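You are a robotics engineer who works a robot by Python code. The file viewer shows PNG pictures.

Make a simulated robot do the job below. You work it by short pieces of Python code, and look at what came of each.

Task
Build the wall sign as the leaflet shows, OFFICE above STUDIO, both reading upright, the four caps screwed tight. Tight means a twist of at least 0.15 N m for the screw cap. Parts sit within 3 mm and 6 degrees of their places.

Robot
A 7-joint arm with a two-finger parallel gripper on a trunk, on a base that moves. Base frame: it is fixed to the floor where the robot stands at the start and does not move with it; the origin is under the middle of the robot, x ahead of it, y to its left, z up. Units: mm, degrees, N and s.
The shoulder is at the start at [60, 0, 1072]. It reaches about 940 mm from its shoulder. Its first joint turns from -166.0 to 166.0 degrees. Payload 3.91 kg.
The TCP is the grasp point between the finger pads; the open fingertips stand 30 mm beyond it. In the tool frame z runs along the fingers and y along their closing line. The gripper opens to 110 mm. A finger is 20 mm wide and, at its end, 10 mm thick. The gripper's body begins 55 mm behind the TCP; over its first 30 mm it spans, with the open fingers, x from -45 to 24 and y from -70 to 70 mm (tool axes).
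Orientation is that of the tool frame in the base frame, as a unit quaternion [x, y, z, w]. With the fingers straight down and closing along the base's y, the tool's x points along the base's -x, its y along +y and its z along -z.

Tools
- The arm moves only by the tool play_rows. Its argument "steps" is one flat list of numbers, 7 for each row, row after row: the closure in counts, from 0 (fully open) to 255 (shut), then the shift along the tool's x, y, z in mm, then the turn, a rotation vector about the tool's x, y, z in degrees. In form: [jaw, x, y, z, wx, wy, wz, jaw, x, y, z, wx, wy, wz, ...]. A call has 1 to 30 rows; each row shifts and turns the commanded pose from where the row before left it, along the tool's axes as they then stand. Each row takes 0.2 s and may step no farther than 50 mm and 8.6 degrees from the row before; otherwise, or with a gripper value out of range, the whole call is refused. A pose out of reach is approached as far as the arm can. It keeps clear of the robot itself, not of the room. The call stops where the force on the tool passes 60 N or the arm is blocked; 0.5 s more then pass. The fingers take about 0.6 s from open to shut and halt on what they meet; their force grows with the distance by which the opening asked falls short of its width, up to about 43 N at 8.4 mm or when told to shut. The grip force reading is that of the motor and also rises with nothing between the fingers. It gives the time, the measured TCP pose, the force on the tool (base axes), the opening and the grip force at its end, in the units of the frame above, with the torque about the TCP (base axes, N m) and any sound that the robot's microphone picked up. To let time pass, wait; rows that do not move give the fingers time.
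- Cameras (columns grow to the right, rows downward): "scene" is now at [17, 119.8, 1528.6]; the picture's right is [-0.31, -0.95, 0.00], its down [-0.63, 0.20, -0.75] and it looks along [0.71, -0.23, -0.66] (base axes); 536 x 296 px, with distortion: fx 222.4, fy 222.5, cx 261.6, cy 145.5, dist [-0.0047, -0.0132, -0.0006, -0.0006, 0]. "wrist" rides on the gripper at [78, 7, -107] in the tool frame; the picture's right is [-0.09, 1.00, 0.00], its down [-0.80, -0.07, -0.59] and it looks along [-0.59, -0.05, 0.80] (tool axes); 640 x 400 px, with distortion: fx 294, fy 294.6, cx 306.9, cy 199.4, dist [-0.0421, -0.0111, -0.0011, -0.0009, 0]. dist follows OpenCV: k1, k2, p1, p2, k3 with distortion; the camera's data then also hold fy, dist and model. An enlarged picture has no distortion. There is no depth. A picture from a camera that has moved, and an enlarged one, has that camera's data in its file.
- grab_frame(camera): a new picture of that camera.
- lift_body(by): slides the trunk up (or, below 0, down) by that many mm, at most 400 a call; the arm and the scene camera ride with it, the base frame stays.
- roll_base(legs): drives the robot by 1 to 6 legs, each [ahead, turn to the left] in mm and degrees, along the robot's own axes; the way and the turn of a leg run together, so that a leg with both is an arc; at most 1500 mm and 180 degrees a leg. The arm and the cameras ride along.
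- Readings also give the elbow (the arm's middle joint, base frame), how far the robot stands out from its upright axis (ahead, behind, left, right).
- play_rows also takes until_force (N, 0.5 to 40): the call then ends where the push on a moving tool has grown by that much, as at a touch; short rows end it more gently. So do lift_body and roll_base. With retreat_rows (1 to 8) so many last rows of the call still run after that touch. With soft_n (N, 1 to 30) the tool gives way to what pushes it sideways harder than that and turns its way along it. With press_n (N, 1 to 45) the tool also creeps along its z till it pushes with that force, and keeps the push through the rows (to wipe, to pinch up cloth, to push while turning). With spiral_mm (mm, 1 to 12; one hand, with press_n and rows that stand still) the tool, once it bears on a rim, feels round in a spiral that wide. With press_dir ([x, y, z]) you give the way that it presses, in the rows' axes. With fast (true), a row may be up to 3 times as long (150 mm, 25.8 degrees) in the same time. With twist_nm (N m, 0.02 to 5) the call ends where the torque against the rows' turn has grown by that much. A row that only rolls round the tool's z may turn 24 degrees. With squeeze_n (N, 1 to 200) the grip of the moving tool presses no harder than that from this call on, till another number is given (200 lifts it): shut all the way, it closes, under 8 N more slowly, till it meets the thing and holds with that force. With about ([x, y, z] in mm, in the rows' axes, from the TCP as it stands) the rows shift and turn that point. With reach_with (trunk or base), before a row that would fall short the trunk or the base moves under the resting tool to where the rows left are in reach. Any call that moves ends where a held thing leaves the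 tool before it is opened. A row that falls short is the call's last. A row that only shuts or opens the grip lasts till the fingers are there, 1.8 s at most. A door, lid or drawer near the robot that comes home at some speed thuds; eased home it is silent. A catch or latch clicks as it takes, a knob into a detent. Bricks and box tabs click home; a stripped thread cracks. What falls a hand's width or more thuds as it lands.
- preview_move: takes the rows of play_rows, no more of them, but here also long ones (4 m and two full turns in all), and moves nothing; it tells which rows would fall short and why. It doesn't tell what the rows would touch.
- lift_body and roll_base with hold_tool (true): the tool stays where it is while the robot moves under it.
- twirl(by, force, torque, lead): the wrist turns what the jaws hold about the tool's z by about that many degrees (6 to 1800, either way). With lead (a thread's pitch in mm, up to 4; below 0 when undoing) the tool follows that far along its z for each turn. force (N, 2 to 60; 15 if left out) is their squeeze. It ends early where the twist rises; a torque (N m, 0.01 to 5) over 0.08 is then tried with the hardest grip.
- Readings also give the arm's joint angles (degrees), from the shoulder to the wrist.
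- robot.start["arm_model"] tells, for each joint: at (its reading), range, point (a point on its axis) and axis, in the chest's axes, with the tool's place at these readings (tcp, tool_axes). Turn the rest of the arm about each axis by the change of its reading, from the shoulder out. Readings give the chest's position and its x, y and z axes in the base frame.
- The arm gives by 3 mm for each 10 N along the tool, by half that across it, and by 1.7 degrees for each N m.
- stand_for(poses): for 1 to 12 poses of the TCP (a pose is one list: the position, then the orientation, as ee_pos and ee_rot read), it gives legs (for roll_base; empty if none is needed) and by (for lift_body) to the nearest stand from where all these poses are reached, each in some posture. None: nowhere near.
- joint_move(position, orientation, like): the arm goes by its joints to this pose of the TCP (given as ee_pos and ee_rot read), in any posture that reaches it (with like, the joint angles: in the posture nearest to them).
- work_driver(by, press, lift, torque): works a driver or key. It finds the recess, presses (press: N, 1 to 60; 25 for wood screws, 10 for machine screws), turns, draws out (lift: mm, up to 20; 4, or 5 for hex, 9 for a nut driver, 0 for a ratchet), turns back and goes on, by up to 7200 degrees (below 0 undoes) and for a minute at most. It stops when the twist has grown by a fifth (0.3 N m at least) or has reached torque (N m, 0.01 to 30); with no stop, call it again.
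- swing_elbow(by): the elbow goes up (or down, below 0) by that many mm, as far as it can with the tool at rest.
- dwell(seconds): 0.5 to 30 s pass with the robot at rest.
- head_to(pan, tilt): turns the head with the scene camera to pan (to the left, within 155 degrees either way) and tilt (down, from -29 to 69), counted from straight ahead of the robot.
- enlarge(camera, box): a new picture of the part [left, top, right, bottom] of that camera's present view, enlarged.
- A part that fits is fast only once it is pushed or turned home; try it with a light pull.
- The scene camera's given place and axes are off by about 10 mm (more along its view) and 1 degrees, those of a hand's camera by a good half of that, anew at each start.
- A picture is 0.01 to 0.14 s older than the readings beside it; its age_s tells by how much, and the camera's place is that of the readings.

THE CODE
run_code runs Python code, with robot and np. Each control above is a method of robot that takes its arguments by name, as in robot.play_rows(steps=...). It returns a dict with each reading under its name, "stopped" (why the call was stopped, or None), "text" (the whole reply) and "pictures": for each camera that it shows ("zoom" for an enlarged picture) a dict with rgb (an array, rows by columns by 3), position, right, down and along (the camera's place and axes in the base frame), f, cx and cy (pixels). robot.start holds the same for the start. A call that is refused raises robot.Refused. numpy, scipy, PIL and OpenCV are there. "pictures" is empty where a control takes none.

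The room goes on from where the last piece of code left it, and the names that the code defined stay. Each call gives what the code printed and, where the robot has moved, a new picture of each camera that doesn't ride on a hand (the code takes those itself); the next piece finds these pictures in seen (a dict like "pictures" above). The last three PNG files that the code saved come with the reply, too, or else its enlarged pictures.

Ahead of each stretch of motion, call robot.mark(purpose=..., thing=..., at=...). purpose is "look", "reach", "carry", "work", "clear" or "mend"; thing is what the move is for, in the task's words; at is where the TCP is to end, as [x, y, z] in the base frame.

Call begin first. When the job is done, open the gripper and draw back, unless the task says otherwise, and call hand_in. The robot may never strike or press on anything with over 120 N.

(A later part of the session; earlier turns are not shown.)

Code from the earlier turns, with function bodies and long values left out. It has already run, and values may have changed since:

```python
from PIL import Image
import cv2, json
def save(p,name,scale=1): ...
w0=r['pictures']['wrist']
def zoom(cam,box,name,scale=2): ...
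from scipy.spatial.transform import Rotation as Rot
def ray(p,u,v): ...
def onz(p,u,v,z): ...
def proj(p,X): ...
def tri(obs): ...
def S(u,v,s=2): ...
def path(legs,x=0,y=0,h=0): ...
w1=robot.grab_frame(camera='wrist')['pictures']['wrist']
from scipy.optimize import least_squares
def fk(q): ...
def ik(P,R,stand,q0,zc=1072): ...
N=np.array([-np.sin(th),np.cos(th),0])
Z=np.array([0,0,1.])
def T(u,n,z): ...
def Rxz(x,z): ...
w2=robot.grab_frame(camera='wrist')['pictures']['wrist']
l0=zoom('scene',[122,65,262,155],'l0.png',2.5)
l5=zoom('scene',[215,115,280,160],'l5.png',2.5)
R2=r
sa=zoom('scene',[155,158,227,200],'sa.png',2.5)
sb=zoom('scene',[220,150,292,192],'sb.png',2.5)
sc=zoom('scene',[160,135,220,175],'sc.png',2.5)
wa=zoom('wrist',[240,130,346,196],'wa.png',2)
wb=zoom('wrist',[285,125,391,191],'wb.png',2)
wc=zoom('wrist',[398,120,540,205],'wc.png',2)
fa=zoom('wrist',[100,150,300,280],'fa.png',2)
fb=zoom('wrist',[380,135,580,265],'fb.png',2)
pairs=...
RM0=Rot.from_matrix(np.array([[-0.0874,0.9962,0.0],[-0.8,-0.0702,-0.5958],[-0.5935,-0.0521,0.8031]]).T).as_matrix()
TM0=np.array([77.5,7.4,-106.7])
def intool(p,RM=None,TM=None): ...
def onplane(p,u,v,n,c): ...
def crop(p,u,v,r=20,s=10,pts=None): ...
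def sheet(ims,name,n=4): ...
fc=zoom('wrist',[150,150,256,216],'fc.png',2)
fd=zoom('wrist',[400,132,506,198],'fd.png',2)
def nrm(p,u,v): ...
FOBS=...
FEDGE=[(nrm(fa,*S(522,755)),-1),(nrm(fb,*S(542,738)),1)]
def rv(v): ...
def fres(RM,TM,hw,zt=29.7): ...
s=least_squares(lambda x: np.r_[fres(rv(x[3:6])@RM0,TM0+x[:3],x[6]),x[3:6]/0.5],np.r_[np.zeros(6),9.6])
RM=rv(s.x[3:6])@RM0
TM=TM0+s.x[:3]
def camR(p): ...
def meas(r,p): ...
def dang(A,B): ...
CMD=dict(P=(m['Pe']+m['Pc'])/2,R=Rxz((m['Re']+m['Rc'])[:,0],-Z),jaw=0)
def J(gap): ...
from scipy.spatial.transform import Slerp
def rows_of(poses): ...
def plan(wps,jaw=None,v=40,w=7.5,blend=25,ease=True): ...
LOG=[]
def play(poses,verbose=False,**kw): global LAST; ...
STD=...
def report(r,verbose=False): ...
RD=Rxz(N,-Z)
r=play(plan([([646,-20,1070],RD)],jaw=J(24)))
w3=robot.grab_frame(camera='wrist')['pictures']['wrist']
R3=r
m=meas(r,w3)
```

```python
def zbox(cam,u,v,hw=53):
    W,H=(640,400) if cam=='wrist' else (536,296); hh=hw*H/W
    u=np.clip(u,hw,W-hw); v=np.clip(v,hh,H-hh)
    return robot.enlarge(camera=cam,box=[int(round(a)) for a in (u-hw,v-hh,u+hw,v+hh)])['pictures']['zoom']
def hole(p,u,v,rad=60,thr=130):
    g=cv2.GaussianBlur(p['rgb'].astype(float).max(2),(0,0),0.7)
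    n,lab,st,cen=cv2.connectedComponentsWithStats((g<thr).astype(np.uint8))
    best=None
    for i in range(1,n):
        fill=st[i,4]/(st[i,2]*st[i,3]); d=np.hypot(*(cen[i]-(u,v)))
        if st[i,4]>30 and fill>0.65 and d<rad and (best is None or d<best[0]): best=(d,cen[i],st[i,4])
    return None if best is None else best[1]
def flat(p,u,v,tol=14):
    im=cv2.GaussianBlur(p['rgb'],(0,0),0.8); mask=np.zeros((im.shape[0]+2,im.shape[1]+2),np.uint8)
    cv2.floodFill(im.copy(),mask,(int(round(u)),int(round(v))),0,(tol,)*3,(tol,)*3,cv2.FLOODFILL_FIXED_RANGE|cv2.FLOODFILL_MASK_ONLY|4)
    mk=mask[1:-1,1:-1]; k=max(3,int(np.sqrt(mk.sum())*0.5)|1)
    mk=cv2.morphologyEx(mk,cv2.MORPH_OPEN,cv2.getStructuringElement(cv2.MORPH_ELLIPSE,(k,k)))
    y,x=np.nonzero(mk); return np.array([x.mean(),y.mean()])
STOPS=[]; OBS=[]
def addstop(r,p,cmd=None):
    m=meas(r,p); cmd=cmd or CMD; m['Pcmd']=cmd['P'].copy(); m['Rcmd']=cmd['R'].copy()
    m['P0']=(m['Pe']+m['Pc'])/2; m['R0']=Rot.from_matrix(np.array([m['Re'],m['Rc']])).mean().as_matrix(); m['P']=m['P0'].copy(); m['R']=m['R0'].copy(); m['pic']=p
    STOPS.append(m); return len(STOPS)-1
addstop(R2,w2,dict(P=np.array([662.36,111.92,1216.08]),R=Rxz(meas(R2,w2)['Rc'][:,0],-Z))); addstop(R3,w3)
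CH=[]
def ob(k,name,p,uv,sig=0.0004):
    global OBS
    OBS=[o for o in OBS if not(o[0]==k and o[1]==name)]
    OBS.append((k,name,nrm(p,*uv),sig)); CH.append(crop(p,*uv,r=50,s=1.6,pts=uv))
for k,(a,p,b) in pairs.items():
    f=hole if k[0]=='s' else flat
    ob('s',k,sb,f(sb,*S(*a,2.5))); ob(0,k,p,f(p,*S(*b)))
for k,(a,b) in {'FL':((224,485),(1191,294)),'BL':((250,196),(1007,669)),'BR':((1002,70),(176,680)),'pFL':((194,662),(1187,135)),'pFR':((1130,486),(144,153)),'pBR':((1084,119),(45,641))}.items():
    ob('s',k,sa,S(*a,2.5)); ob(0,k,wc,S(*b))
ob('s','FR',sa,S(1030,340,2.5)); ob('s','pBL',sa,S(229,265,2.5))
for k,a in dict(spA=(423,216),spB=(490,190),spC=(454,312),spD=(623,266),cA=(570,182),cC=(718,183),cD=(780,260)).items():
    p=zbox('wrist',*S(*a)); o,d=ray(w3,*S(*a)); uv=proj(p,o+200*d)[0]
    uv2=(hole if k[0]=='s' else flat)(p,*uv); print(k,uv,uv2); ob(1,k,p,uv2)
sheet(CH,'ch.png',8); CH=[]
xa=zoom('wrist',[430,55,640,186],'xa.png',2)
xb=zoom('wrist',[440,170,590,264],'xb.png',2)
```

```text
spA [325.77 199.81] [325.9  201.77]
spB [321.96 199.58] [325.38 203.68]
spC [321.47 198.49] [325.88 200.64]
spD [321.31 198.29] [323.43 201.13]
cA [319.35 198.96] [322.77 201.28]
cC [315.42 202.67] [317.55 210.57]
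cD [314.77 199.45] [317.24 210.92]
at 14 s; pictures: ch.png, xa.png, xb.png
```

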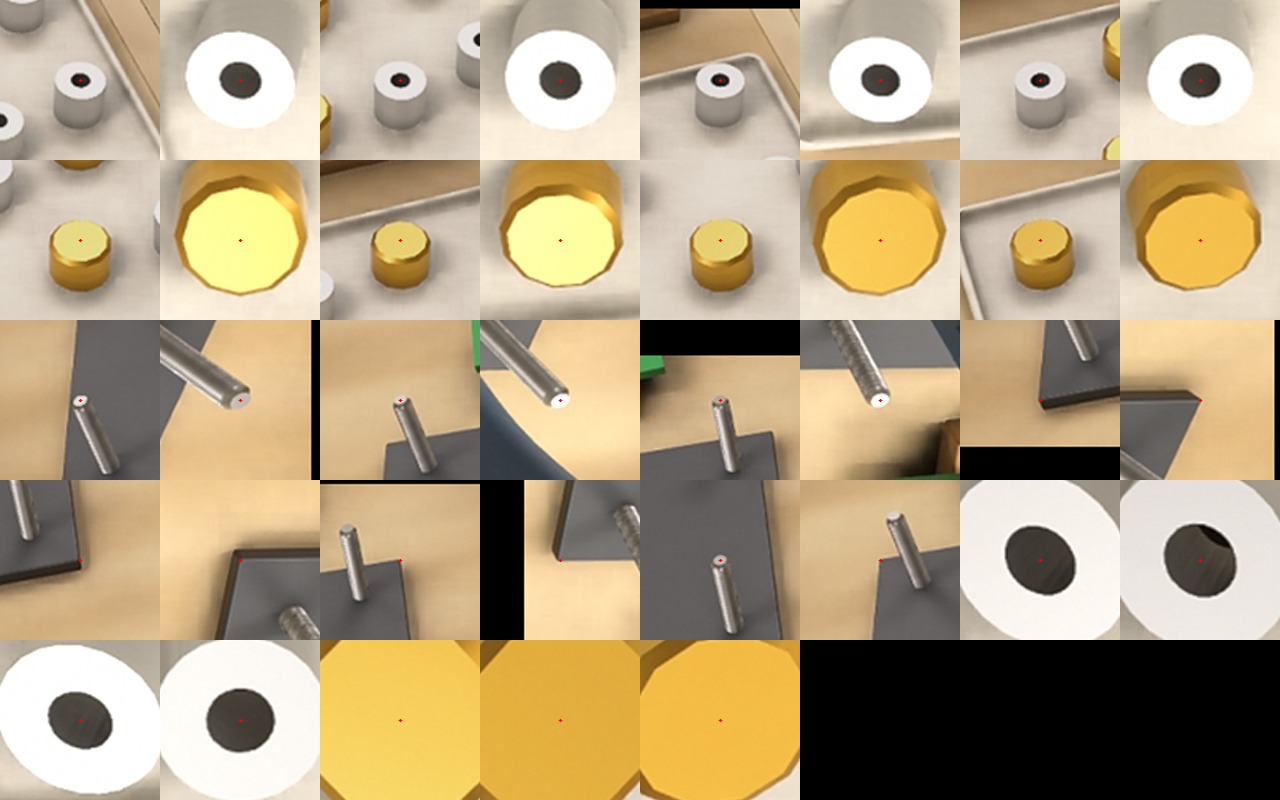

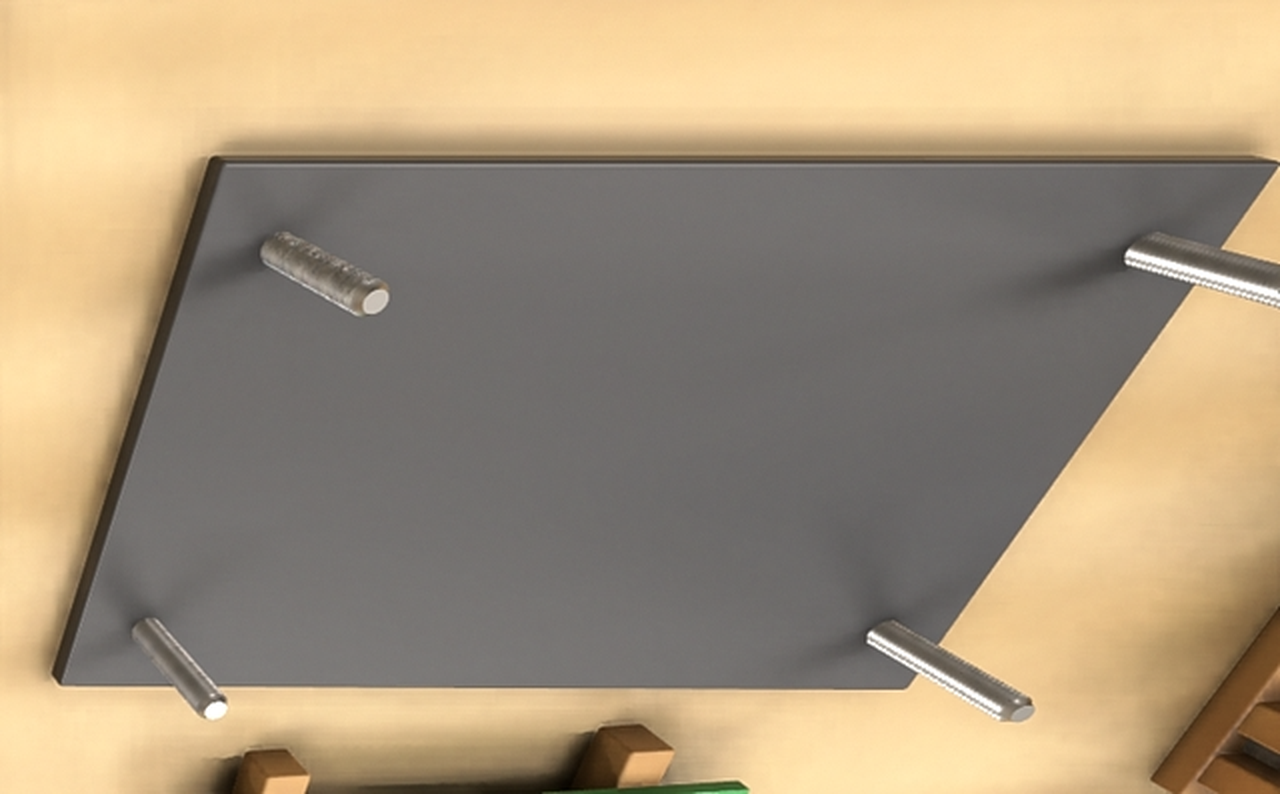

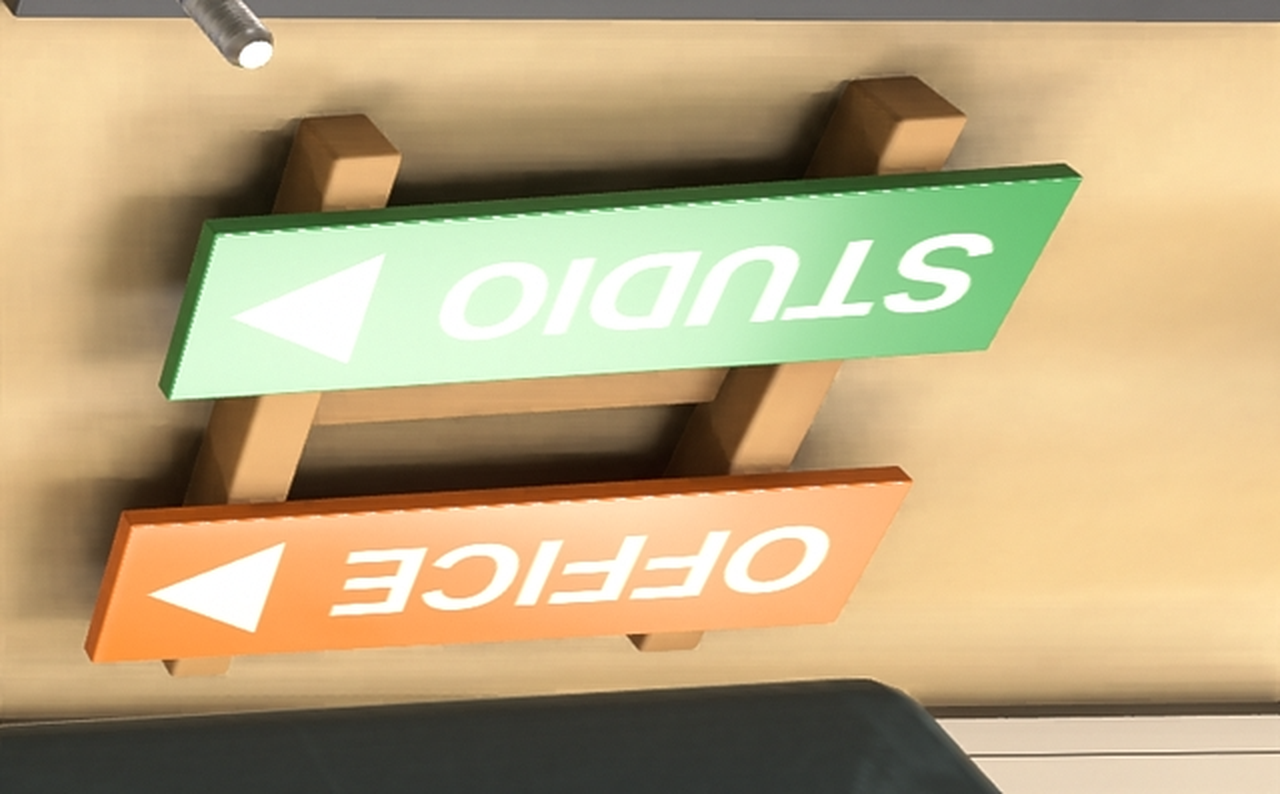

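```python
for k,a in dict(FR=(376,301),BR=(216,710),BL=(1022,713),pFR=(225,167),pFL=(1281,163),pBR=(63,685),pBL=(907,689)).items(): ob(1,k,xa,S(*a),0.0008)
for k,(a,b) in dict(gFR=((216,237),(945,440)),gFL=((1082,178),(368,571)),gBR=((170,401),(923,344)),gBL=((988,349),(359,469)),oFR=((131,527),(907,265)),oFL=((913,480),(354,387)),oBR=((94,662),(887,178)),oBL=((835,622),(346,291))).items():
    ob(1,k,xb,S(*a),0.0007); ob('s',k,sc,S(*b,2.5),0.0005)
for k,a in dict(gFR=(252,437),gBR=(241,517),oFR=(231,578),oBR=(222,648)).items(): ob(0,k,fb,S(*a),0.001)
CH=[]
CAL=dict(m=s.x.copy(),k=np.zeros(3),s=np.zeros(7)); LM={}
SP0=np.array(sa['position']); SR0=camR(sa)
GROUPS=[['spA','spB','spC','spD'],['cA','cB','cC','cD'],['FL','FR','BL','BR'],['pFL','pFR','pBL','pBR'],['gFR','gFL','gBR','gBL','oFR','oFL','oBR','oBL']]
def kc(xy,k): return xy*(1+k[0])+k[1:]
def campose(k):
    if k=='s': return SP0+CAL['s'][:3],rv(CAL['s'][3:6])@SR0
    st=STOPS[k]; return st['P']+st['R']@TM,st['R']@RM
def view(p,k):
    """picture p with calibrated pose of stop k (None: tool frame)"""
    o,R=(TM,RM) if k is None else campose(k); q=dict(p); q['position']=o; q['right'],q['down'],q['along']=R.T
    kk=np.array([CAL['s'][6],0,0]) if k=='s' else CAL['k']
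    fy=p.get('fy',p['f']); q['f']=p['f']/(1+kk[0]); q['fy']=fy/(1+kk[0]); q['cx']=p['cx']-kk[1]*q['f']; q['cy']=p['cy']-kk[2]*q['fy']; return q
FEXTRA=[]
def ba(show=True):
    global RM,TM
    names=sorted({o[1] for o in OBS if sum(1 for a in OBS if a[1]==o[1])>1})
    for n in names:
        if n not in LM:
            A=np.zeros((3,3));b=np.zeros(3)
            for k,nn,xy,_ in OBS:
                if nn==n:
                    o,R=campose(k); d=R@np.r_[xy,1]; d/=np.linalg.norm(d); M=np.eye(3)-np.outer(d,d); A+=M; b+=M@o
            LM[n]=np.linalg.solve(A,b)
    O=[o for o in OBS if o[1] in names]; ks=sorted({o[0] for o in O if o[0]!='s'}); nk=len(ks)
    ci=np.array([nk if o[0]=='s' else ks.index(o[0]) for o in O]); li=np.array([names.index(o[1]) for o in O]); XY=np.array([o[2] for o in O]); SG=np.array([o[3] for o in O])
    P0=np.array([STOPS[k]['P0'] for k in ks]); R0=np.array([STOPS[k]['R0'] for k in ks])
    x0=np.r_[CAL['m'],CAL['k']*100,CAL['s'][:6],CAL['s'][6]*100,np.array([np.r_[STOPS[k]['P']-STOPS[k]['P0'],dang(STOPS[k]['R'],STOPS[k]['R0'])] for k in ks]).ravel(),np.array([LM[n] for n in names]).ravel()]
    GI=[[names.index(n) for n in g if n in names] for g in GROUPS]
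    def f(x,full=False):
        Rm=rv(x[3:6])@RM0; Tm=TM0+x[:3]; kk=x[7:10]/100; sx=x[10:17]; d=x[17:17+6*nk].reshape(-1,6); X=x[17+6*nk:].reshape(-1,3)
        Rt=rv(d[:,3:])@R0; Pt=P0+d[:,:3]
        Rc=np.concatenate([Rt@Rm,(rv(sx[3:6])@SR0)[None]]); Pc=np.vstack([Pt+Rt@Tm,SP0+sx[:3]])
        c=np.einsum('nij,ni->nj',Rc[ci],X[li]-Pc[ci]); xy=np.where((ci==nk)[:,None],XY*(1+sx[6]/100),kc(XY,kk))
        e=(c[:,:2]/c[:,2:]-xy)/SG[:,None]
        fe=[]
        for xy_,(a,b) in FOBS:
            c=Rm.T@(np.array([a*x[6],b*55.1,29.7])-Tm); fe+=list((c[:2]/c[2]-kc(xy_,kk))/0.001)
        for xy_,b in FEDGE:
            dd=Rm@np.r_[kc(xy_,kk),1]; Y=Tm+dd*(b*55.1-Tm[1])/dd[1]; fe.append((Y[0]+x[6])/0.2)
        if full: return e,np.array(fe),Pt,Rt,X
        return np.r_[e.ravel(),fe,x[3:6]/0.6,x[7:10]/0.4,sx[:3]/12,sx[3:6]/1,sx[6]/0.4,(d[:,:3]/0.6).ravel(),(d[:,3:]/0.09).ravel(),np.concatenate([(X[g,2]-X[g,2].mean())/0.1 for g in GI if g])]
    s=least_squares(f,x0,loss='soft_l1',f_scale=2.0); x=s.x
    e,fe,Pt,Rt,X=f(x,True)
    CAL['m']=x[:7].copy(); CAL['k']=x[7:10]/100; CAL['s']=np.r_[x[10:16],x[16]/100]; RM=rv(x[3:6])@RM0; TM=TM0+x[:3]
    for i,k in enumerate(ks): STOPS[k]['P']=Pt[i]; STOPS[k]['R']=Rt[i]
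    for i,n in enumerate(names): LM[n]=X[i].copy()
    print('rms',e.std().round(2),'finger',fe.std().round(2),'TM',TM,'rot',x[3:6],'k%',x[7:10],'scene',x[10:17])
    print('outliers',[(o[0],o[1],e[i].round(1)) for i,o in enumerate(O) if np.abs(e[i]).max()>3])
    if show:
        for k in ks: print(k,STOPS[k]['P'],'vs meas',STOPS[k]['P']-STOPS[k]['P0'],'vs cmd',STOPS[k]['P']-STOPS[k]['Pcmd'],dang(STOPS[k]['R'],STOPS[k]['Rcmd']))
        print({n:LM[n].round(1).tolist() for n in names})
ba()
D=lambda a,b: round(float(np.linalg.norm(LM[a]-LM[b])),2)
print(D('FL','FR'),D('BL','BR'),D('FL','BL'),D('FR','BR'),D('pFL','pFR'),D('pFR','pBR'),D('gFR','gFL'),D('gFR','gBR'))
```

```text
rms 0.49 finger 0.39 TM [  76.28    3.82 -100.56] rot [0.38 0.2  0.25] k% [-0.23 -0.23 -0.2 ] scene [ 3.37 12.05 14.78  0.69 -0.06 -0.26  0.21]
outliers []
0 [ 662.28  112.12 1215.73] vs meas [-0.09  0.2  -0.35] vs cmd [-0.08  0.2  -0.35] [ 0.07 -0.07 -0.05]
1 [ 645.7   -18.89 1070.4 ] vs meas [ 0.08 -0.23  0.32] vs cmd [-0.3   1.11  0.4 ] [ 0.02  0.17 -0.14]
{'BL': [937.2, -165.0, 921.7], 'BR': [782.7, -128.2, 921.8], 'FL': [955.6, -87.8, 921.8], 'FR': [801.0, -50.8, 921.8], 'cA': [620.3, -14.9, 899.9], 'cB': [594.5, -65.6, 899.8], 'cC': [685.0, -31.4, 899.8], 'cD': [709.6, -75.7, 899.8], 'gBL': [908.9, -227.1, 897.4], 'gBR': [787.4, -209.7, 897.4], 'gFL': [913.2, -195.3, 897.4], 'gFR': [791.8, -177.8, 897.4], 'oBL': [900.4, -286.4, 897.4], 'oBR': [778.9, -268.4, 897.4], 'oFL': [904.8, -254.0, 897.4], 'oFR': [783.2, -236.6, 897.4], 'pBL': [948.2, -182.6, 887.3], 'pBR': [765.7, -138.8, 887.3], 'pFL': [972.9, -77.0, 887.3], 'pFR': [790.3, -34.0, 887.3], 'spA': [548.8, -13.2, 901.1], 'spB': [584.0, -9.8, 901.1], 'spC': [544.2, -63.8, 901.1], 'spD': [634.4, -59.3, 901.1]}
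158.98 158.82 79.31 79.45 187.58 107.68 122.64 32.19
at 14 s; pictures: none, as the robot has not moved
```

```python
v5=view(l5,'s')
a=onz(v5,*S(370,678,2.5),887); b=onz(v5,*S(1060,521,2.5),887); print('cover bottom',a,b)
n=np.cross(b-a,Z); n/=np.linalg.norm(n); print('cover top',onplane(v5,*S(327,343,2.5),n,n@a),onplane(v5,*S(1074,191,2.5),n,n@a))
a=onz(v5,*S(330,558,2.5),887); b=onz(v5,*S(999,409,2.5),887); print('blue bottom',a,b)
n=np.cross(b-a,Z); n/=np.linalg.norm(n); print('blue top',onplane(v5,*S(286,231,2.5),n,n@a),onplane(v5,*S(1009,87,2.5),n,n@a))
print('table corner',onz(view(sb,'s'),*S(1279,508,2.5),882),onz(view(sb,'s'),*S(480,733,2.5),882),onz(view(sa,'s'),*S(1100,733,2.5),882))
print('leaflet',onz(view(l0,'s'),*S(298,710,2.5),882),onz(view(l0,'s'),*S(935,603,2.5),882))
sd=zoom('scene',[205,85,305,165],'sd.png',2.5)
```

```text
cover bottom [ 696.18 -156.43  887.  ] [ 509.75 -128.1   887.  ]
cover top [ 695.92 -156.39  998.15] [ 510.08 -128.15  997.96]
blue bottom [ 689.29 -203.46  887.  ] [ 502.33 -176.11  887.  ]
blue top [ 689.03 -203.43  996.45] [ 502.24 -176.09  996.34]
table corner [529.26  59.96 882.  ] [709.2   34.69 882.  ] [814.97  19.   882.  ]
leaflet [1002.91 -349.19  882.  ] [ 672.84 -278.81  882.  ]
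at 14 s; pictures: sd.png
```

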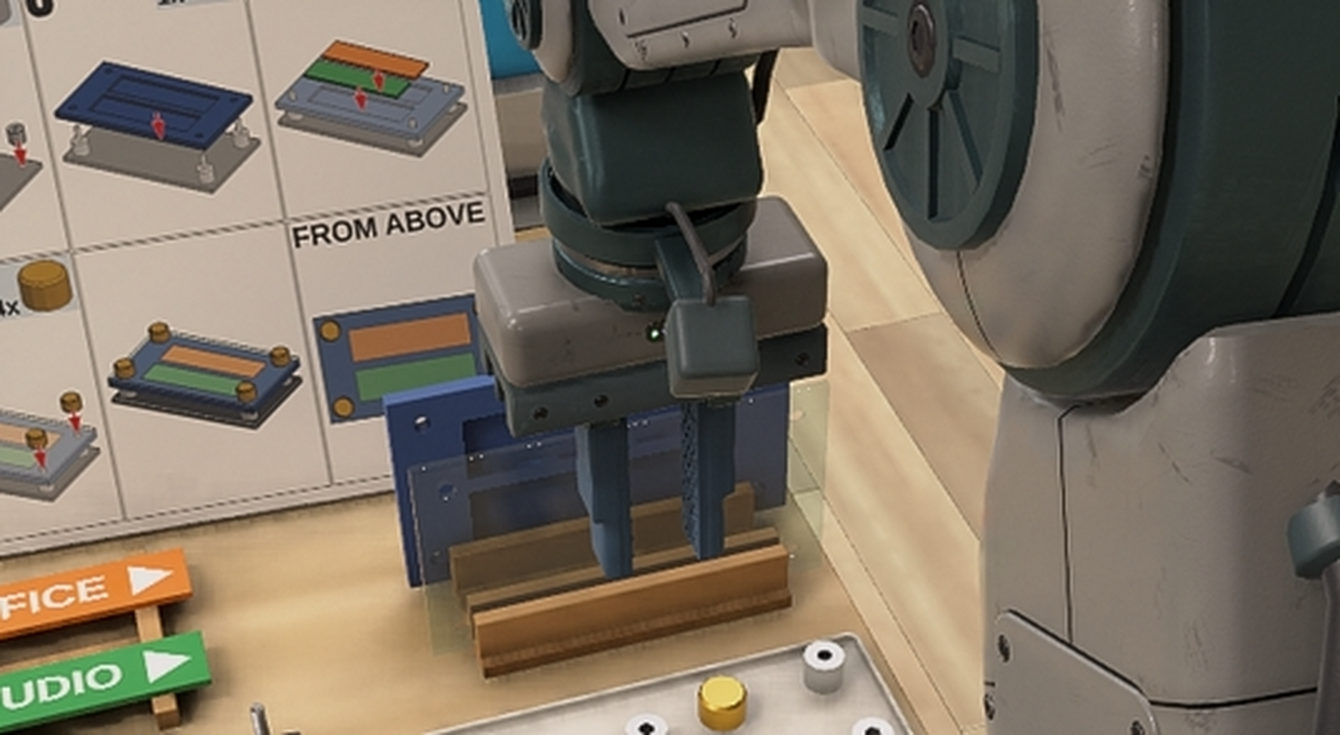

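```python
def snap(name=None,scale=1.5):
    p=robot.grab_frame(camera='wrist')['pictures']['wrist']; k=addstop(LAST,p)
    if name: save(p,name,scale)
    return k
def zat(k,X,hw=53):
    uv=proj(view(STOPS[k]['pic'],k),X)[0]; p=zbox('wrist',*uv,hw); return p,proj(view(p,k),X)[0]
def visible(k,X,m=12):
    o,R=campose(k); c=R.T@(X-o)
    if c[2]<20 or abs(c[0]/c[2])>1.3 or abs(c[1]/c[2])>0.9: return False
    uv=proj(view(STOPS[k]['pic'],k),X)[0]; return m<uv[0]<640-m and m<uv[1]<400-m
def auto(k,names):
    global CH
    CH=[]
    for n in names:
        if not visible(k,LM[n],25): print(n,'not in view'); continue
        p,uv=zat(k,LM[n],70 if n[0]=='c' else 53)
        try: u2=hole(p,*uv,thr=150) if n[0]=='s' else flat(p,*uv,tol=16)
        except Exception as e: u2=None
        if u2 is None: print(n,'none'); continue
        print(n,(u2-uv).round(1),end='; '); ob(k,n,p,u2,0.0005 if n[0]=='s' else 0.002); CH[-1]=crop(p,*u2,r=200,s=0.4,pts=u2)
    print()
    if CH: sheet(CH,'ch.png',len(CH))
r=play(plan([([634.6,-60,948],RD)]))
k=snap('w.png'); auto(k,['spA','spB','spC','spD','cA','cC','cD']); ba()
print(D('FL','FR'),D('BL','BR'),D('FL','BL'),D('FR','BR'),D('pFL','pFR'),D('pFR','pBR'),D('gFR','gFL'),D('gFR','gBR'))
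```

```text
t 16.3 pos [635.4, -60.5, 946.7] err [ 0.8 -0.5 -1.3] [-0.15  0.17 -0.23] F [-0.3, -0.3, 1.2] T [0.01, 0.06, 0.04] gap 24.4 0.2 q [10.3, 34.6, 9.0, 99.0, -7.3, 46.8, 1.1] chest [762.1, 511.6, 1073.2] stop None
  | joints allow a turn about the tool's z of: [220.0, -210.0]
spA [13.7  7.6]; spB [ 8.3 11.3]; spC [ 8.3 -0.2]; spD [-4.3  4.2]; cA [-9.1  6. ]; cC [-9.6  8.3]; cD [-13.5   2.7]; 
rms 0.55 finger 0.41 TM [  76.31    3.95 -100.58] rot [0.4  0.16 0.27] k% [-0.27 -0.29 -0.25] scene [ 4.57 13.99 15.99  0.68 -0.06 -0.29  0.24]
outliers [(2, 'cA', array([3.2, 1. ]))]
0 [ 662.26  112.34 1215.99] vs meas [-0.11  0.41 -0.1 ] vs cmd [-0.1   0.42 -0.09] [ 0.07 -0.08 -0.05]
1 [ 645.46  -19.53 1069.74] vs meas [-0.16 -0.86 -0.35] vs cmd [-0.54  0.47 -0.26] [ 0.    0.17 -0.14]
2 [634.84 -59.72 947.36] vs meas [0.26 0.29 0.42] vs cmd [ 0.24  0.28 -0.64] [-0.06  0.22 -0.21]
{'BL': [938.5, -167.1, 919.4], 'BR': [783.1, -130.0, 919.5], 'FL': [957.1, -89.5, 919.5], 'FR': [801.5, -52.3, 919.4], 'cA': [619.6, -16.0, 897.3], 'cB': [593.6, -67.0, 897.3], 'cC': [684.8, -32.7, 897.3], 'cD': [709.5, -77.3, 897.3], 'gBL': [910.0, -229.7, 895.0], 'gBR': [787.7, -212.1, 895.0], 'gFL': [914.3, -197.6, 895.0], 'gFR': [792.1, -180.0, 895.0], 'oBL': [901.4, -289.3, 895.0], 'oBR': [779.2, -271.2, 895.0], 'oFL': [905.8, -256.7, 895.0], 'oFR': [783.5, -239.2, 895.0], 'pBL': [949.5, -184.9, 884.7], 'pBR': [766.0, -140.8, 884.7], 'pFL': [974.4, -78.7, 884.7], 'pFR': [790.7, -35.3, 884.7], 'spA': [547.6, -14.5, 898.2], 'spB': [583.1, -11.0, 898.2], 'spC': [542.9, -65.5, 898.2], 'spD': [633.8, -61.0, 898.2]}
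159.96 159.81 79.8 79.95 188.75 108.37 123.4 32.4
at 16 s; pictures: scene, w.png, ch.png
```

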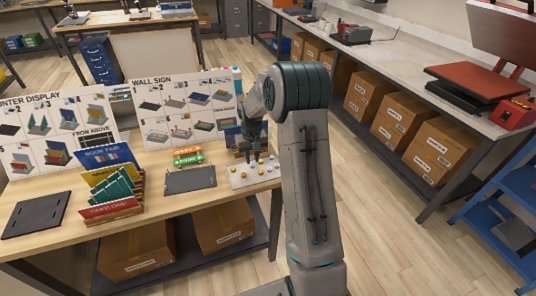

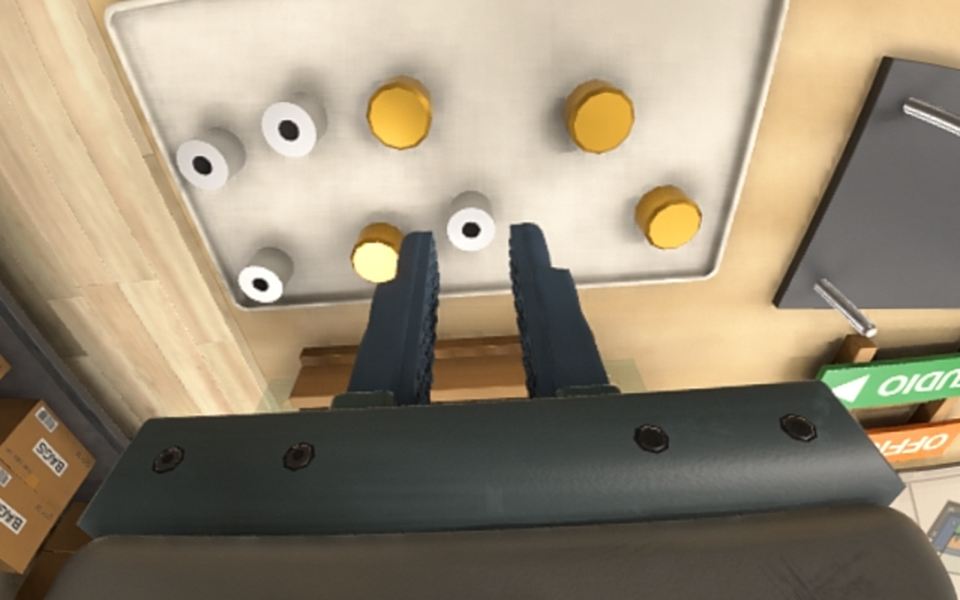

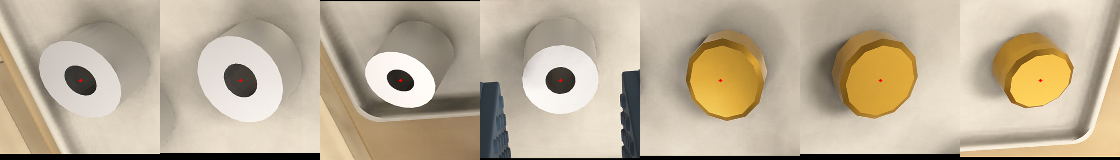

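```python
OBS=[o for o in OBS if not(o[0]==2 and o[1][0]=='c')]
def circ(c,r,n=48,ax=None):
    t=np.linspace(0,2*np.pi,n,endpoint=False); a,b=(np.array([1.,0,0]),np.array([0,1.,0])) if ax is None else ax
    return np.array(c)+r*(np.outer(np.cos(t),a)+np.outer(np.sin(t),b))
def seg(a,b,n=20): return np.linspace(np.array(a,float),np.array(b,float),n)
def over(pv,pts,name=None,s=2,rad=1.2):
    im=cv2.resize(pv['rgb'],None,fx=s,fy=s,interpolation=cv2.INTER_CUBIC); cols=[(255,0,0),(0,200,0),(0,90,255),(255,0,255),(0,220,220),(255,140,0)]
    for i,X in enumerate(pts):
        for a in proj(pv,X):
            x,y=(a+.5)*s-.5
            if abs(x)<5000 and abs(y)<5000: cv2.circle(im,(int(round(x*16)),int(round(y*16))),int(rad*16),cols[i%6],-1,cv2.LINE_AA,4)
    if name: Image.fromarray(im).save(name)
    return im
p1,uv=zat(2,LM['BR']); u2=flat(p1,*uv,tol=25); print(uv,u2); ob(2,'BR',p1,u2,0.0006); ba(False)
p,uv=zat(2,LM['spD']-[0,0,6]); c=LM['spD']
sheet([over(view(p,2),[circ(c,8.5),circ(c,3.3),circ(c-[0,0,16],8.5)],s=1,rad=.8),over(view(p1,2),[circ(LM['BR'],2,16),circ(LM['BR']-[0,0,1],3,16)],s=1,rad=.8)],'o.png',2)
print(LM['spD'],LM['BR'])
```

```text
[293.63 190.33] [288.99 191.41]
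rms 0.47 finger 0.4 TM [  76.32    3.93 -100.51] rot [0.39 0.13 0.27] k% [-0.24 -0.29 -0.26] scene [ 4.97 14.58 16.48  0.67 -0.05 -0.29  0.25]
outliers []
[633.78 -61.07 898.2 ] [ 783.22 -130.61  918.98]
at 16 s; pictures: o.png
```

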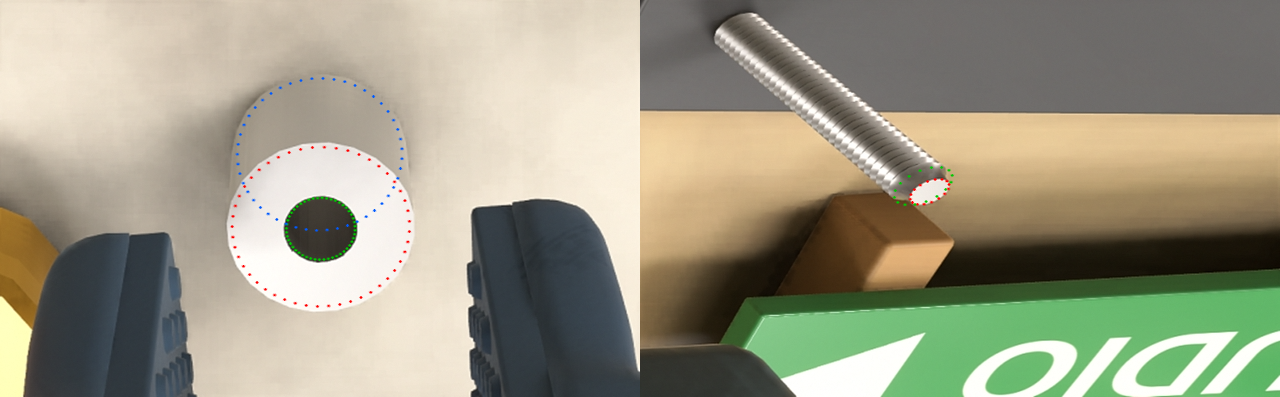

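```python
OFF=dict(P=np.zeros(3),R=np.eye(3))
def setoff(k):
    st=STOPS[k]; OFF['P']=st['P']-st['Pcmd']; OFF['R']=st['R']@st['Rcmd'].T; print('OFF',OFF['P'],dang(OFF['R'],np.eye(3)))
def W(P,R,j=None):
    a=(np.array(P,float)-OFF['P'],OFF['R'].T@R); return a if j is None else a+(j,)
def hold(poses,j,n=1):
    P,R=(poses[-1][0],poses[-1][1]) if poses else (CMD['P'],CMD['R']); return poses+[(P,R,j)]*n
setoff(2)
c=LM['spD']; robot.mark(purpose='reach',thing='first spacer',at=[round(c[0]),round(c[1]),918])
r=play(hold(plan([W([c[0],c[1],918.3],RD)],v=20),255),squeeze_n=15)
k=snap(); auto(k,['spA','spB','spC']); ba(False); setoff(k); print(STOPS[k]['P'],LM['spD'])
p,uv=zat(k,LM['spD']-[0,0,6]); u2=hole(p,*proj(view(p,k),LM['spD'])[0]); 
ht=STOPS[k]['R'].T@(LM['spD']-STOPS[k]['P']); print(ht,onz(view(p,None),*u2,ht[2]))
H=onz(view(p,None),*u2,ht[2]); over(view(p,None),[circ(H,9),circ(H,3.5),circ(H+[0,0,16],9)],'o.png',s=1.5);
```

```text
OFF [ 0.22  0.3  -0.62] [-0.07  0.21 -0.17]
t 18.4 pos [633.4, -62.1, 919.3] err [-0.16 -0.72  0.38] [ 0.22 -0.29  0.18] F [0.2, -0.3, 0.4] T [0.05, 0.0, 0.0] gap 17.1 12.9 q [10.6, 37.7, 9.0, 99.0, -7.3, 44.2, 0.4] chest [762.2, 511.7, 1073.2] stop None
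  | joints allow a turn about the tool's z of: [220.0, -210.0]
spA [-8.4 -4.9]; spB [-5.7 -7. ]; spC [-4.4 -1. ]; 
rms 0.46 finger 0.4 TM [  76.27    3.91 -100.5 ] rot [0.39 0.14 0.26] k% [-0.21 -0.28 -0.27] scene [ 4.62 14.2  16.31  0.68 -0.05 -0.28  0.24]
outliers []
OFF [-0.61 -0.21 -0.16] [ 0.23 -0.25  0.17]
[632.94 -61.58 918.75] [633.9  -60.61 898.79]
[ 0.97  0.67 19.97] [ 0.7  -0.08 19.97]
at 18 s; pictures: scene, ch.png, o.png
```

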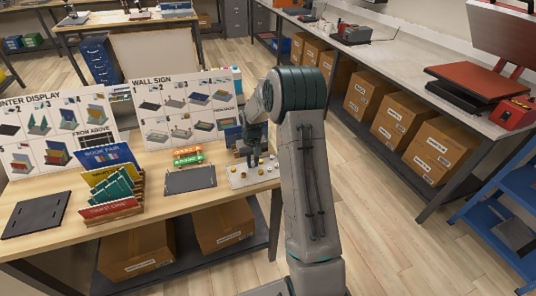

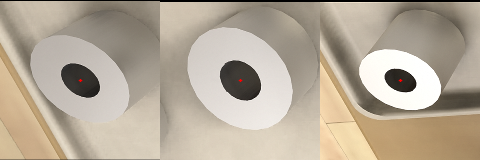

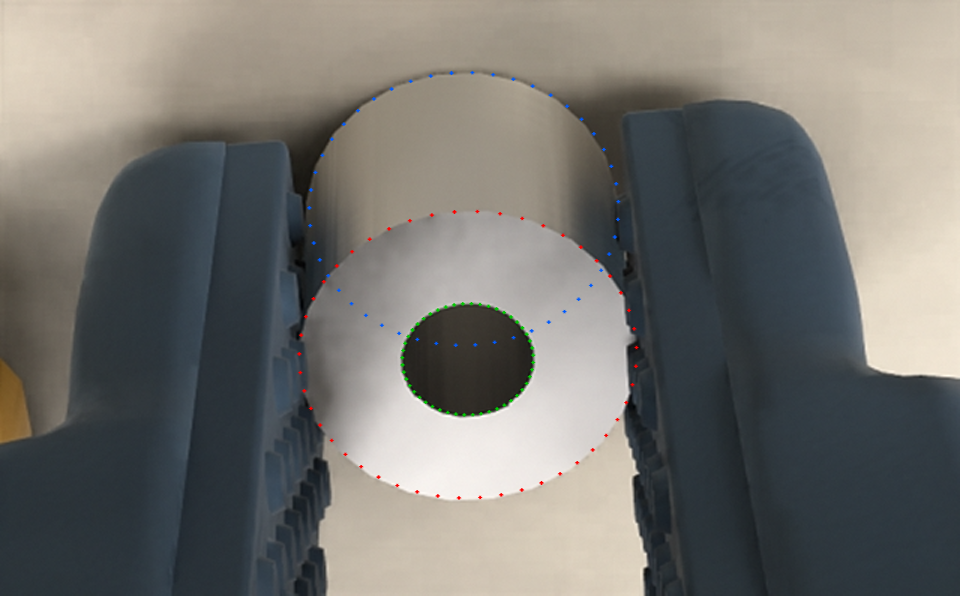

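```python
for st in STOPS: print(dang(st['Re'],st['Rcmd']),dang(st['Rc'],st['Rcmd']),dang(st['Rf'],st['Rcmd']),st['Pe']-st['Pcmd'],st['Pc']-st['Pcmd'],st['Pf']-st['Pcmd'])
OFF.update(P=np.array([-0.2,0.1,-0.3]),R=np.eye(3))
tg=LM['BR']+[0,0,4]-RD@(H+[0,0,16]); print(tg)
robot.mark(purpose='carry',thing='first spacer onto the back right stud',at=list(np.round(tg-[0,0,38])))
r=play(plan([([CMD['P'][0]+5,CMD['P'][1],975],RD),W(tg+[0,0,18],RD),W(tg,RD)],v=35))
k=snap('w.png',2)
p,uv=zat(k,LM['BR']-[0,0,15],80)
def studcurves(c,o,h=34.6,r=3):
    d=c-o; d[2]=0; d/=np.linalg.norm(d); e=np.cross(Z,d)
    return [seg(c+r*e-[0,0,2],c+r*e-[0,0,h]),seg(c-r*e-[0,0,2],c-r*e-[0,0,h]),circ(c-[0,0,h],r,20)]
over(view(p,k),studcurves(LM['BR'],campose(k)[0])+[seg(LM['pBR'],LM['pFR'],60),seg(LM['pBR'],LM['pBL'],90)],'o.png');
```

```text
[ 0.07 -0.09 -0.02] [ 0.09 -0.03 -0.  ] [-0.04 -0.03 -0.07] [-0.16 -0.42  0.52] [ 0.17  0.43 -0.51] [0.14 0.2  0.88]
[-0.15  0.17 -0.23] [ 0.13  0.11 -0.13] [-0.08  0.21 -0.08] [-0.7  1.  -0.7] [-0.06  1.68  0.87] [ 0.85 -0.68  1.58]
[-0.15  0.17 -0.23] [ 0.01  0.23 -0.18] [-0.11  0.24 -0.07] [ 0.8 -0.5 -1.3] [-0.85  0.47 -0.84] [ 0.57 -0.97  0.29]
[ 0.22 -0.29  0.18] [ 0.27 -0.18  0.19] [ 0.15 -0.26  0.16] [-0.16 -0.72  0.38] [-0.84  1.   -0.18] [ 0.36 -1.04  1.13]
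[ 783.13 -130.77  959.44]
t 20.5 pos [784.8, -129.1, 961.0] err [1.47 1.77 1.26] [0.   0.   0.18] F [-0.1, 0.8, -0.3] T [-0.01, 0.01, 0.01] gap 17.1 12.6 q [-6.1, 40.9, 9.6, 84.7, -7.6, 54.9, 16.3] chest [762.3, 511.5, 1073.2] stop None
  | joints allow a turn about the tool's z of: [200.0, -220.0]
at 21 s; pictures: scene, w.png, o.png
```

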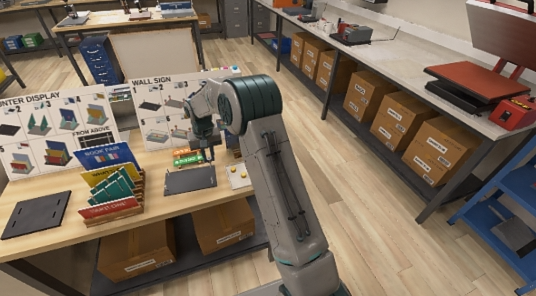

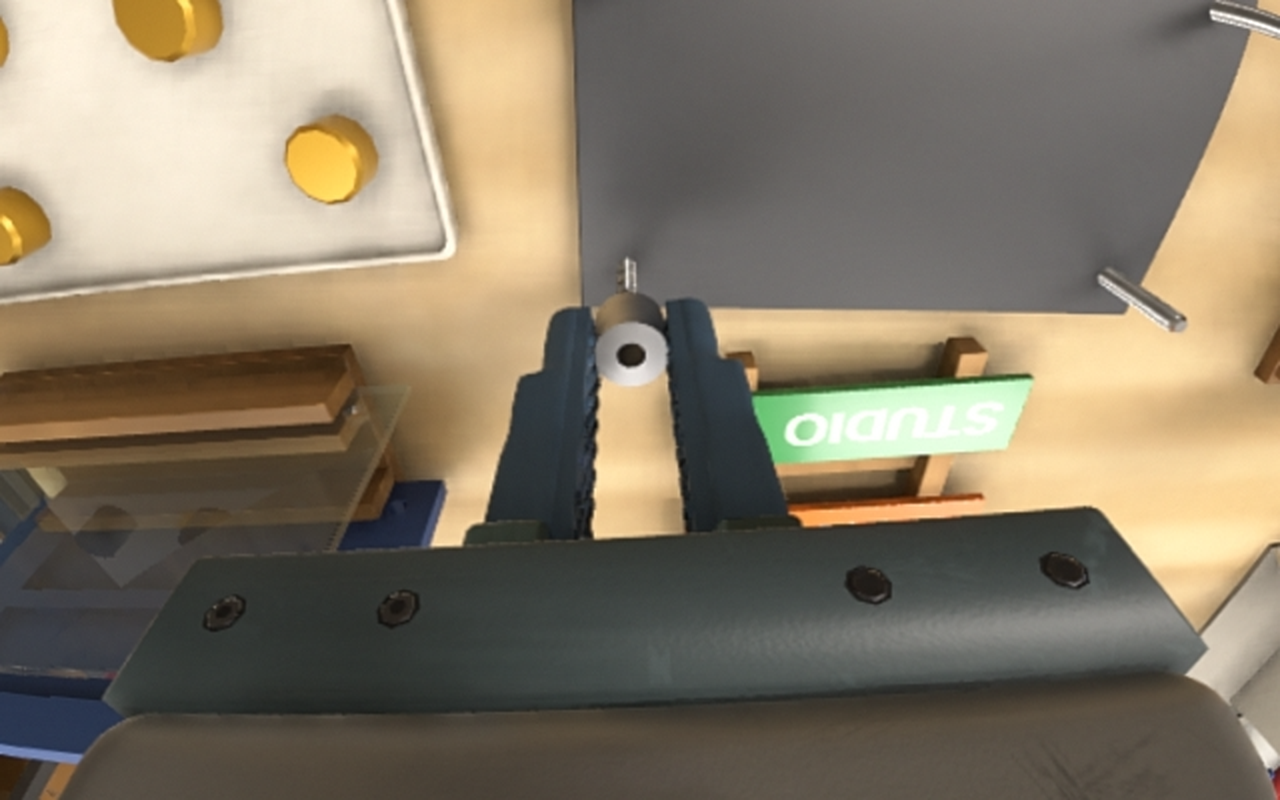

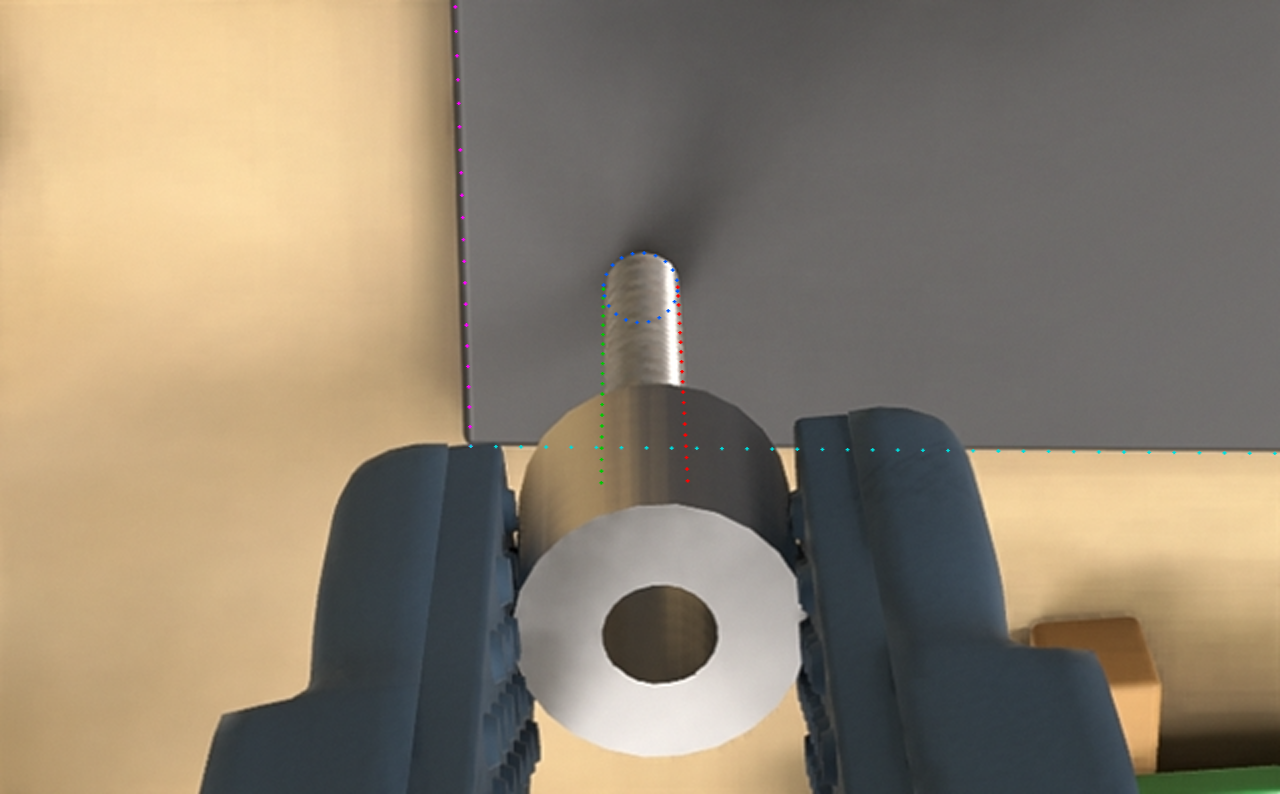

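```python
from scipy.ndimage import map_coordinates, gaussian_filter1d
def hitbox(o,X,lo,hi):
    d=X-o; d=np.where(np.abs(d)<1e-9,1e-9,d); t1=(np.array(lo)-o)/d; t2=(np.array(hi)-o)/d
    a=np.minimum(t1,t2).max(1); b=np.maximum(t1,t2).min(1); return (a<b)&(b>0)&(a<1)
def hidden(k,X,gap,extra=()):
    st=STOPS[k]; Y=(X-st['P'])@st['R']; g=gap/2; h=hitbox(TM,Y,[-46,-72,-90],[25,72,-54])
    for sg in (1,-1):
        for z0,z1,t in ((-5,31,11.5),(-56,1,17),(-56,-42,24)):
            ys=sorted([sg*(g-1.5),sg*(g+t)]); h|=hitbox(TM,Y,[-11.5,ys[0],z0],[11.5,ys[1],z1])
    for lo,hi in extra: h|=hitbox(TM,Y,lo,hi)
    return h
def edges(pv,X,Tn,rng=10,thr=4,pol=0):
    uv=proj(pv,X); t=proj(pv,X+0.1*Tn)-uv; t/=np.linalg.norm(t,axis=1)[:,None]; n=np.stack([-t[:,1],t[:,0]],1)
    s=np.arange(-rng,rng+.01,.25); im=pv['rgb'].astype(float); Hh,Ww=im.shape[:2]
    prof=0
    for a in (-2,-1,0,1,2):
        q=uv[:,None]+s[None,:,None]*n[:,None]+a*t[:,None]
        prof=prof+np.stack([map_coordinates(im[...,c],[q[...,1],q[...,0]],order=1,mode='nearest') for c in range(3)],-1)/5
    g=gaussian_filter1d(prof,3,axis=1,order=1)*4
    g=np.linalg.norm(g,axis=2)/1.73 if pol==0 else pol*g.mean(2)
    i=g.argmax(1); ok=(g.max(1)>thr)&(i>2)&(i<len(s)-3)&(uv[:,0]>rng)&(uv[:,0]<Ww-rng)&(uv[:,1]>rng)&(uv[:,1]<Hh-rng)
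    return uv+s[i][:,None]*n,n,ok
def tang(X):
    t=np.gradient(X,axis=0); return t/np.linalg.norm(t,axis=1)[:,None]
def arc(c,r,d,a=75,n=15):
    d=np.array([d[0],d[1],0.]); d/=np.linalg.norm(d); e=np.cross(Z,d); t=np.radians(np.linspace(-a,a,n)); return c+r*(np.outer(np.cos(t),d)+np.outer(np.sin(t),e))
def studc(c,o,zb,r=3):
    d=c-o; d[2]=0; d/=np.linalg.norm(d); e=np.cross(Z,d); b=np.array([c[0],c[1],zb]); n=max(4,int((c[2]-zb)/2.5))
    return [seg(c+r*e-[0,0,2.5],b+r*e,n),seg(c-r*e-[0,0,2.5],b-r*e,n),arc(b,r,-d,60,9),arc(c,1.8,d,40,5)]
def locate(k,pics,curves,gap,extra=(),name='o.png',rngs=(12,6,3)):
    st=STOPS[k]; X=np.vstack(curves); Tn=np.vstack([tang(c) for c in curves]); v=~hidden(k,X,gap,extra); X=X[v]; Tn=Tn[v]
    o,Rc=campose(k); v=((X-o)@Rc[:,2])>15; X=X[v]; Tn=Tn[v]
    x=np.r_[st['P']-st['P0'],dang(st['R'],st['R0'])]
    def setx(x): st['P']=st['P0']+x[:3]; st['R']=rv(x[3:])@st['R0']
    for rng in rngs:
        E=[]
        for p in pics:
            uv,n,ok=edges(view(p,k),X,Tn,rng); E.append((p,X[ok],uv[ok],n[ok]))
        E=[e for e in E if len(e[1])]
        def f(x):
            setx(x); return np.r_[np.concatenate([((proj(view(p,k),Y)-uv)*n).sum(1)/1.0 for p,Y,uv,n in E]),x[:3]/0.3,x[3:]/0.04]
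        s=least_squares(f,x,loss='soft_l1',f_scale=1.0); x=s.x; setx(x)
    print('n',len(s.fun)-6,'med',np.median(np.abs(s.fun[:-6])).round(2),'vs meas',x,'P',st['P'])
    if name:
        ims=[over(view(p,k),[Y],s=1,rad=.9) for p,Y,_,_ in E]; sheet(ims,name,min(2,len(ims)))
def platec():
    P_=[LM[n] for n in ('pFR','pFL','pBL','pBR')]; return [seg(P_[i],P_[(i+1)%4],40 if i%2==0 else 24)[1:-1] for i in range(4)]
def heldsp(p,H):
    u2=hole(p,*proj(view(p,None),H)[0],thr=150); 
    if u2 is not None: H=onz(view(p,None),*u2,H[2])
    pv=view(p,None); x=np.r_[H,0,0]
    def model(x):
        Rr=rv([x[3],x[4],0]); cs=[circ([0,0,0],3.5,30),arc(np.zeros(3),8.95,[1,0],60),arc(np.zeros(3),8.95,[-1,0],60),arc(np.array([0,0,16.]),8.95,[1,0],60)]
        return [c@Rr.T+x[:3] for c in cs]
    for rng in (6,3):
        cs=model(x); uv,n,ok=edges(pv,np.vstack(cs),np.vstack([tang(c) for c in cs]),rng)
        x=least_squares(lambda y: np.r_[((proj(pv,np.vstack(model(y)))-uv)*n).sum(1)[ok]/.5,(y[2]-H[2])/.3,y[3:]/.3],x,loss='soft_l1').x
    print('held',x); return x[:3]+rv([x[3],x[4],0])@[0,0,16]
o=campose(k)[0]; ZP=LM['pBR'][2]
pics=[p,zat(k,LM['BL']-[0,0,15],60)[0]]
locate(k,pics,platec()[1:3]+studc(LM['BR'],o,ZP)+studc(LM['BL'],o,ZP),17,[([-10,-10,19],[10.5,10,37])])
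HB=heldsp(p,H); st=STOPS[k]; print(HB,'bottom minus stud',st['P']+st['R']@HB-LM['BR']); setoff(k)
```

```text
n 79 med 0.49 vs meas [-0.11  0.16  0.33  0.01 -0.05 -0.05] P [ 784.14 -129.02  960.62]
held [ 1.15 -0.08 19.25  0.45 -0.26]
[ 1.08 -0.21 35.25] bottom minus stud [0.98 2.15 5.91]
OFF [0.81 1.85 0.88] [ 0.01 -0.07  0.15]
at 21 s; pictures: o.png
```

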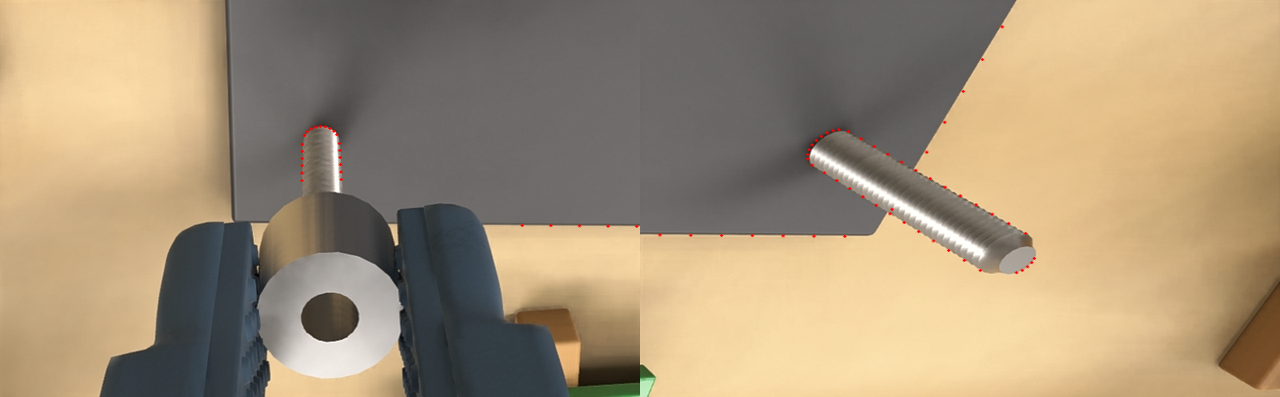

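```python
SPBOX=[([-10,-10,18],[11,10,37])]
def check_sp(name,others,H):
    global k,HB
    k=snap(); o=campose(k)[0]
    p=zat(k,LM[name]-[0,0,15],80)[0]; pics=[p]; cv=studc(LM[name],o,ZP)
    for n,zb in others:
        if visible(k,LM[n]-[0,0,8],15): pics.append(zat(k,LM[n]-[0,0,15],60)[0]); cv+=studc(LM[n],o,zb)
    cv+=platec()[2:3]
    locate(k,pics,cv,17,SPBOX)
    HB=heldsp(p,H); st=STOPS[k]; e=st['P']+st['R']@HB-LM[name]; print('bottom minus stud',e); setoff(k); return e
e=st['P']+st['R']@HB-LM['BR']
r=play(plan([(CMD['P']-e+[0,0,2],None)],v=4))
e=check_sp('BR',[('BL',ZP)],H)
```

```text
t 21.3 pos [783.1, -131.5, 957.3] err [0.76 1.52 1.47] [0.   0.   0.18] F [-0.1, -0.7, -0.2] T [0.01, 0.01, 0.0] gap 17.1 12.4 q [-6.0, 41.5, 9.5, 84.3, -7.6, 54.7, 16.2] chest [762.3, 511.6, 1073.2] stop None
  | joints allow a turn about the tool's z of: [200.0, -220.0]
n 73 med 0.71 vs meas [-0.14  0.27  0.11  0.01  0.   -0.03] P [ 783.08 -131.39  956.83]
held [ 1.15 -0.08 19.25  0.47 -0.24]
bottom minus stud [-0.09 -0.26  2.12]
OFF [0.74 1.63 1.  ] [-0.05 -0.04  0.17]
at 21 s; pictures: scene, o.png
```

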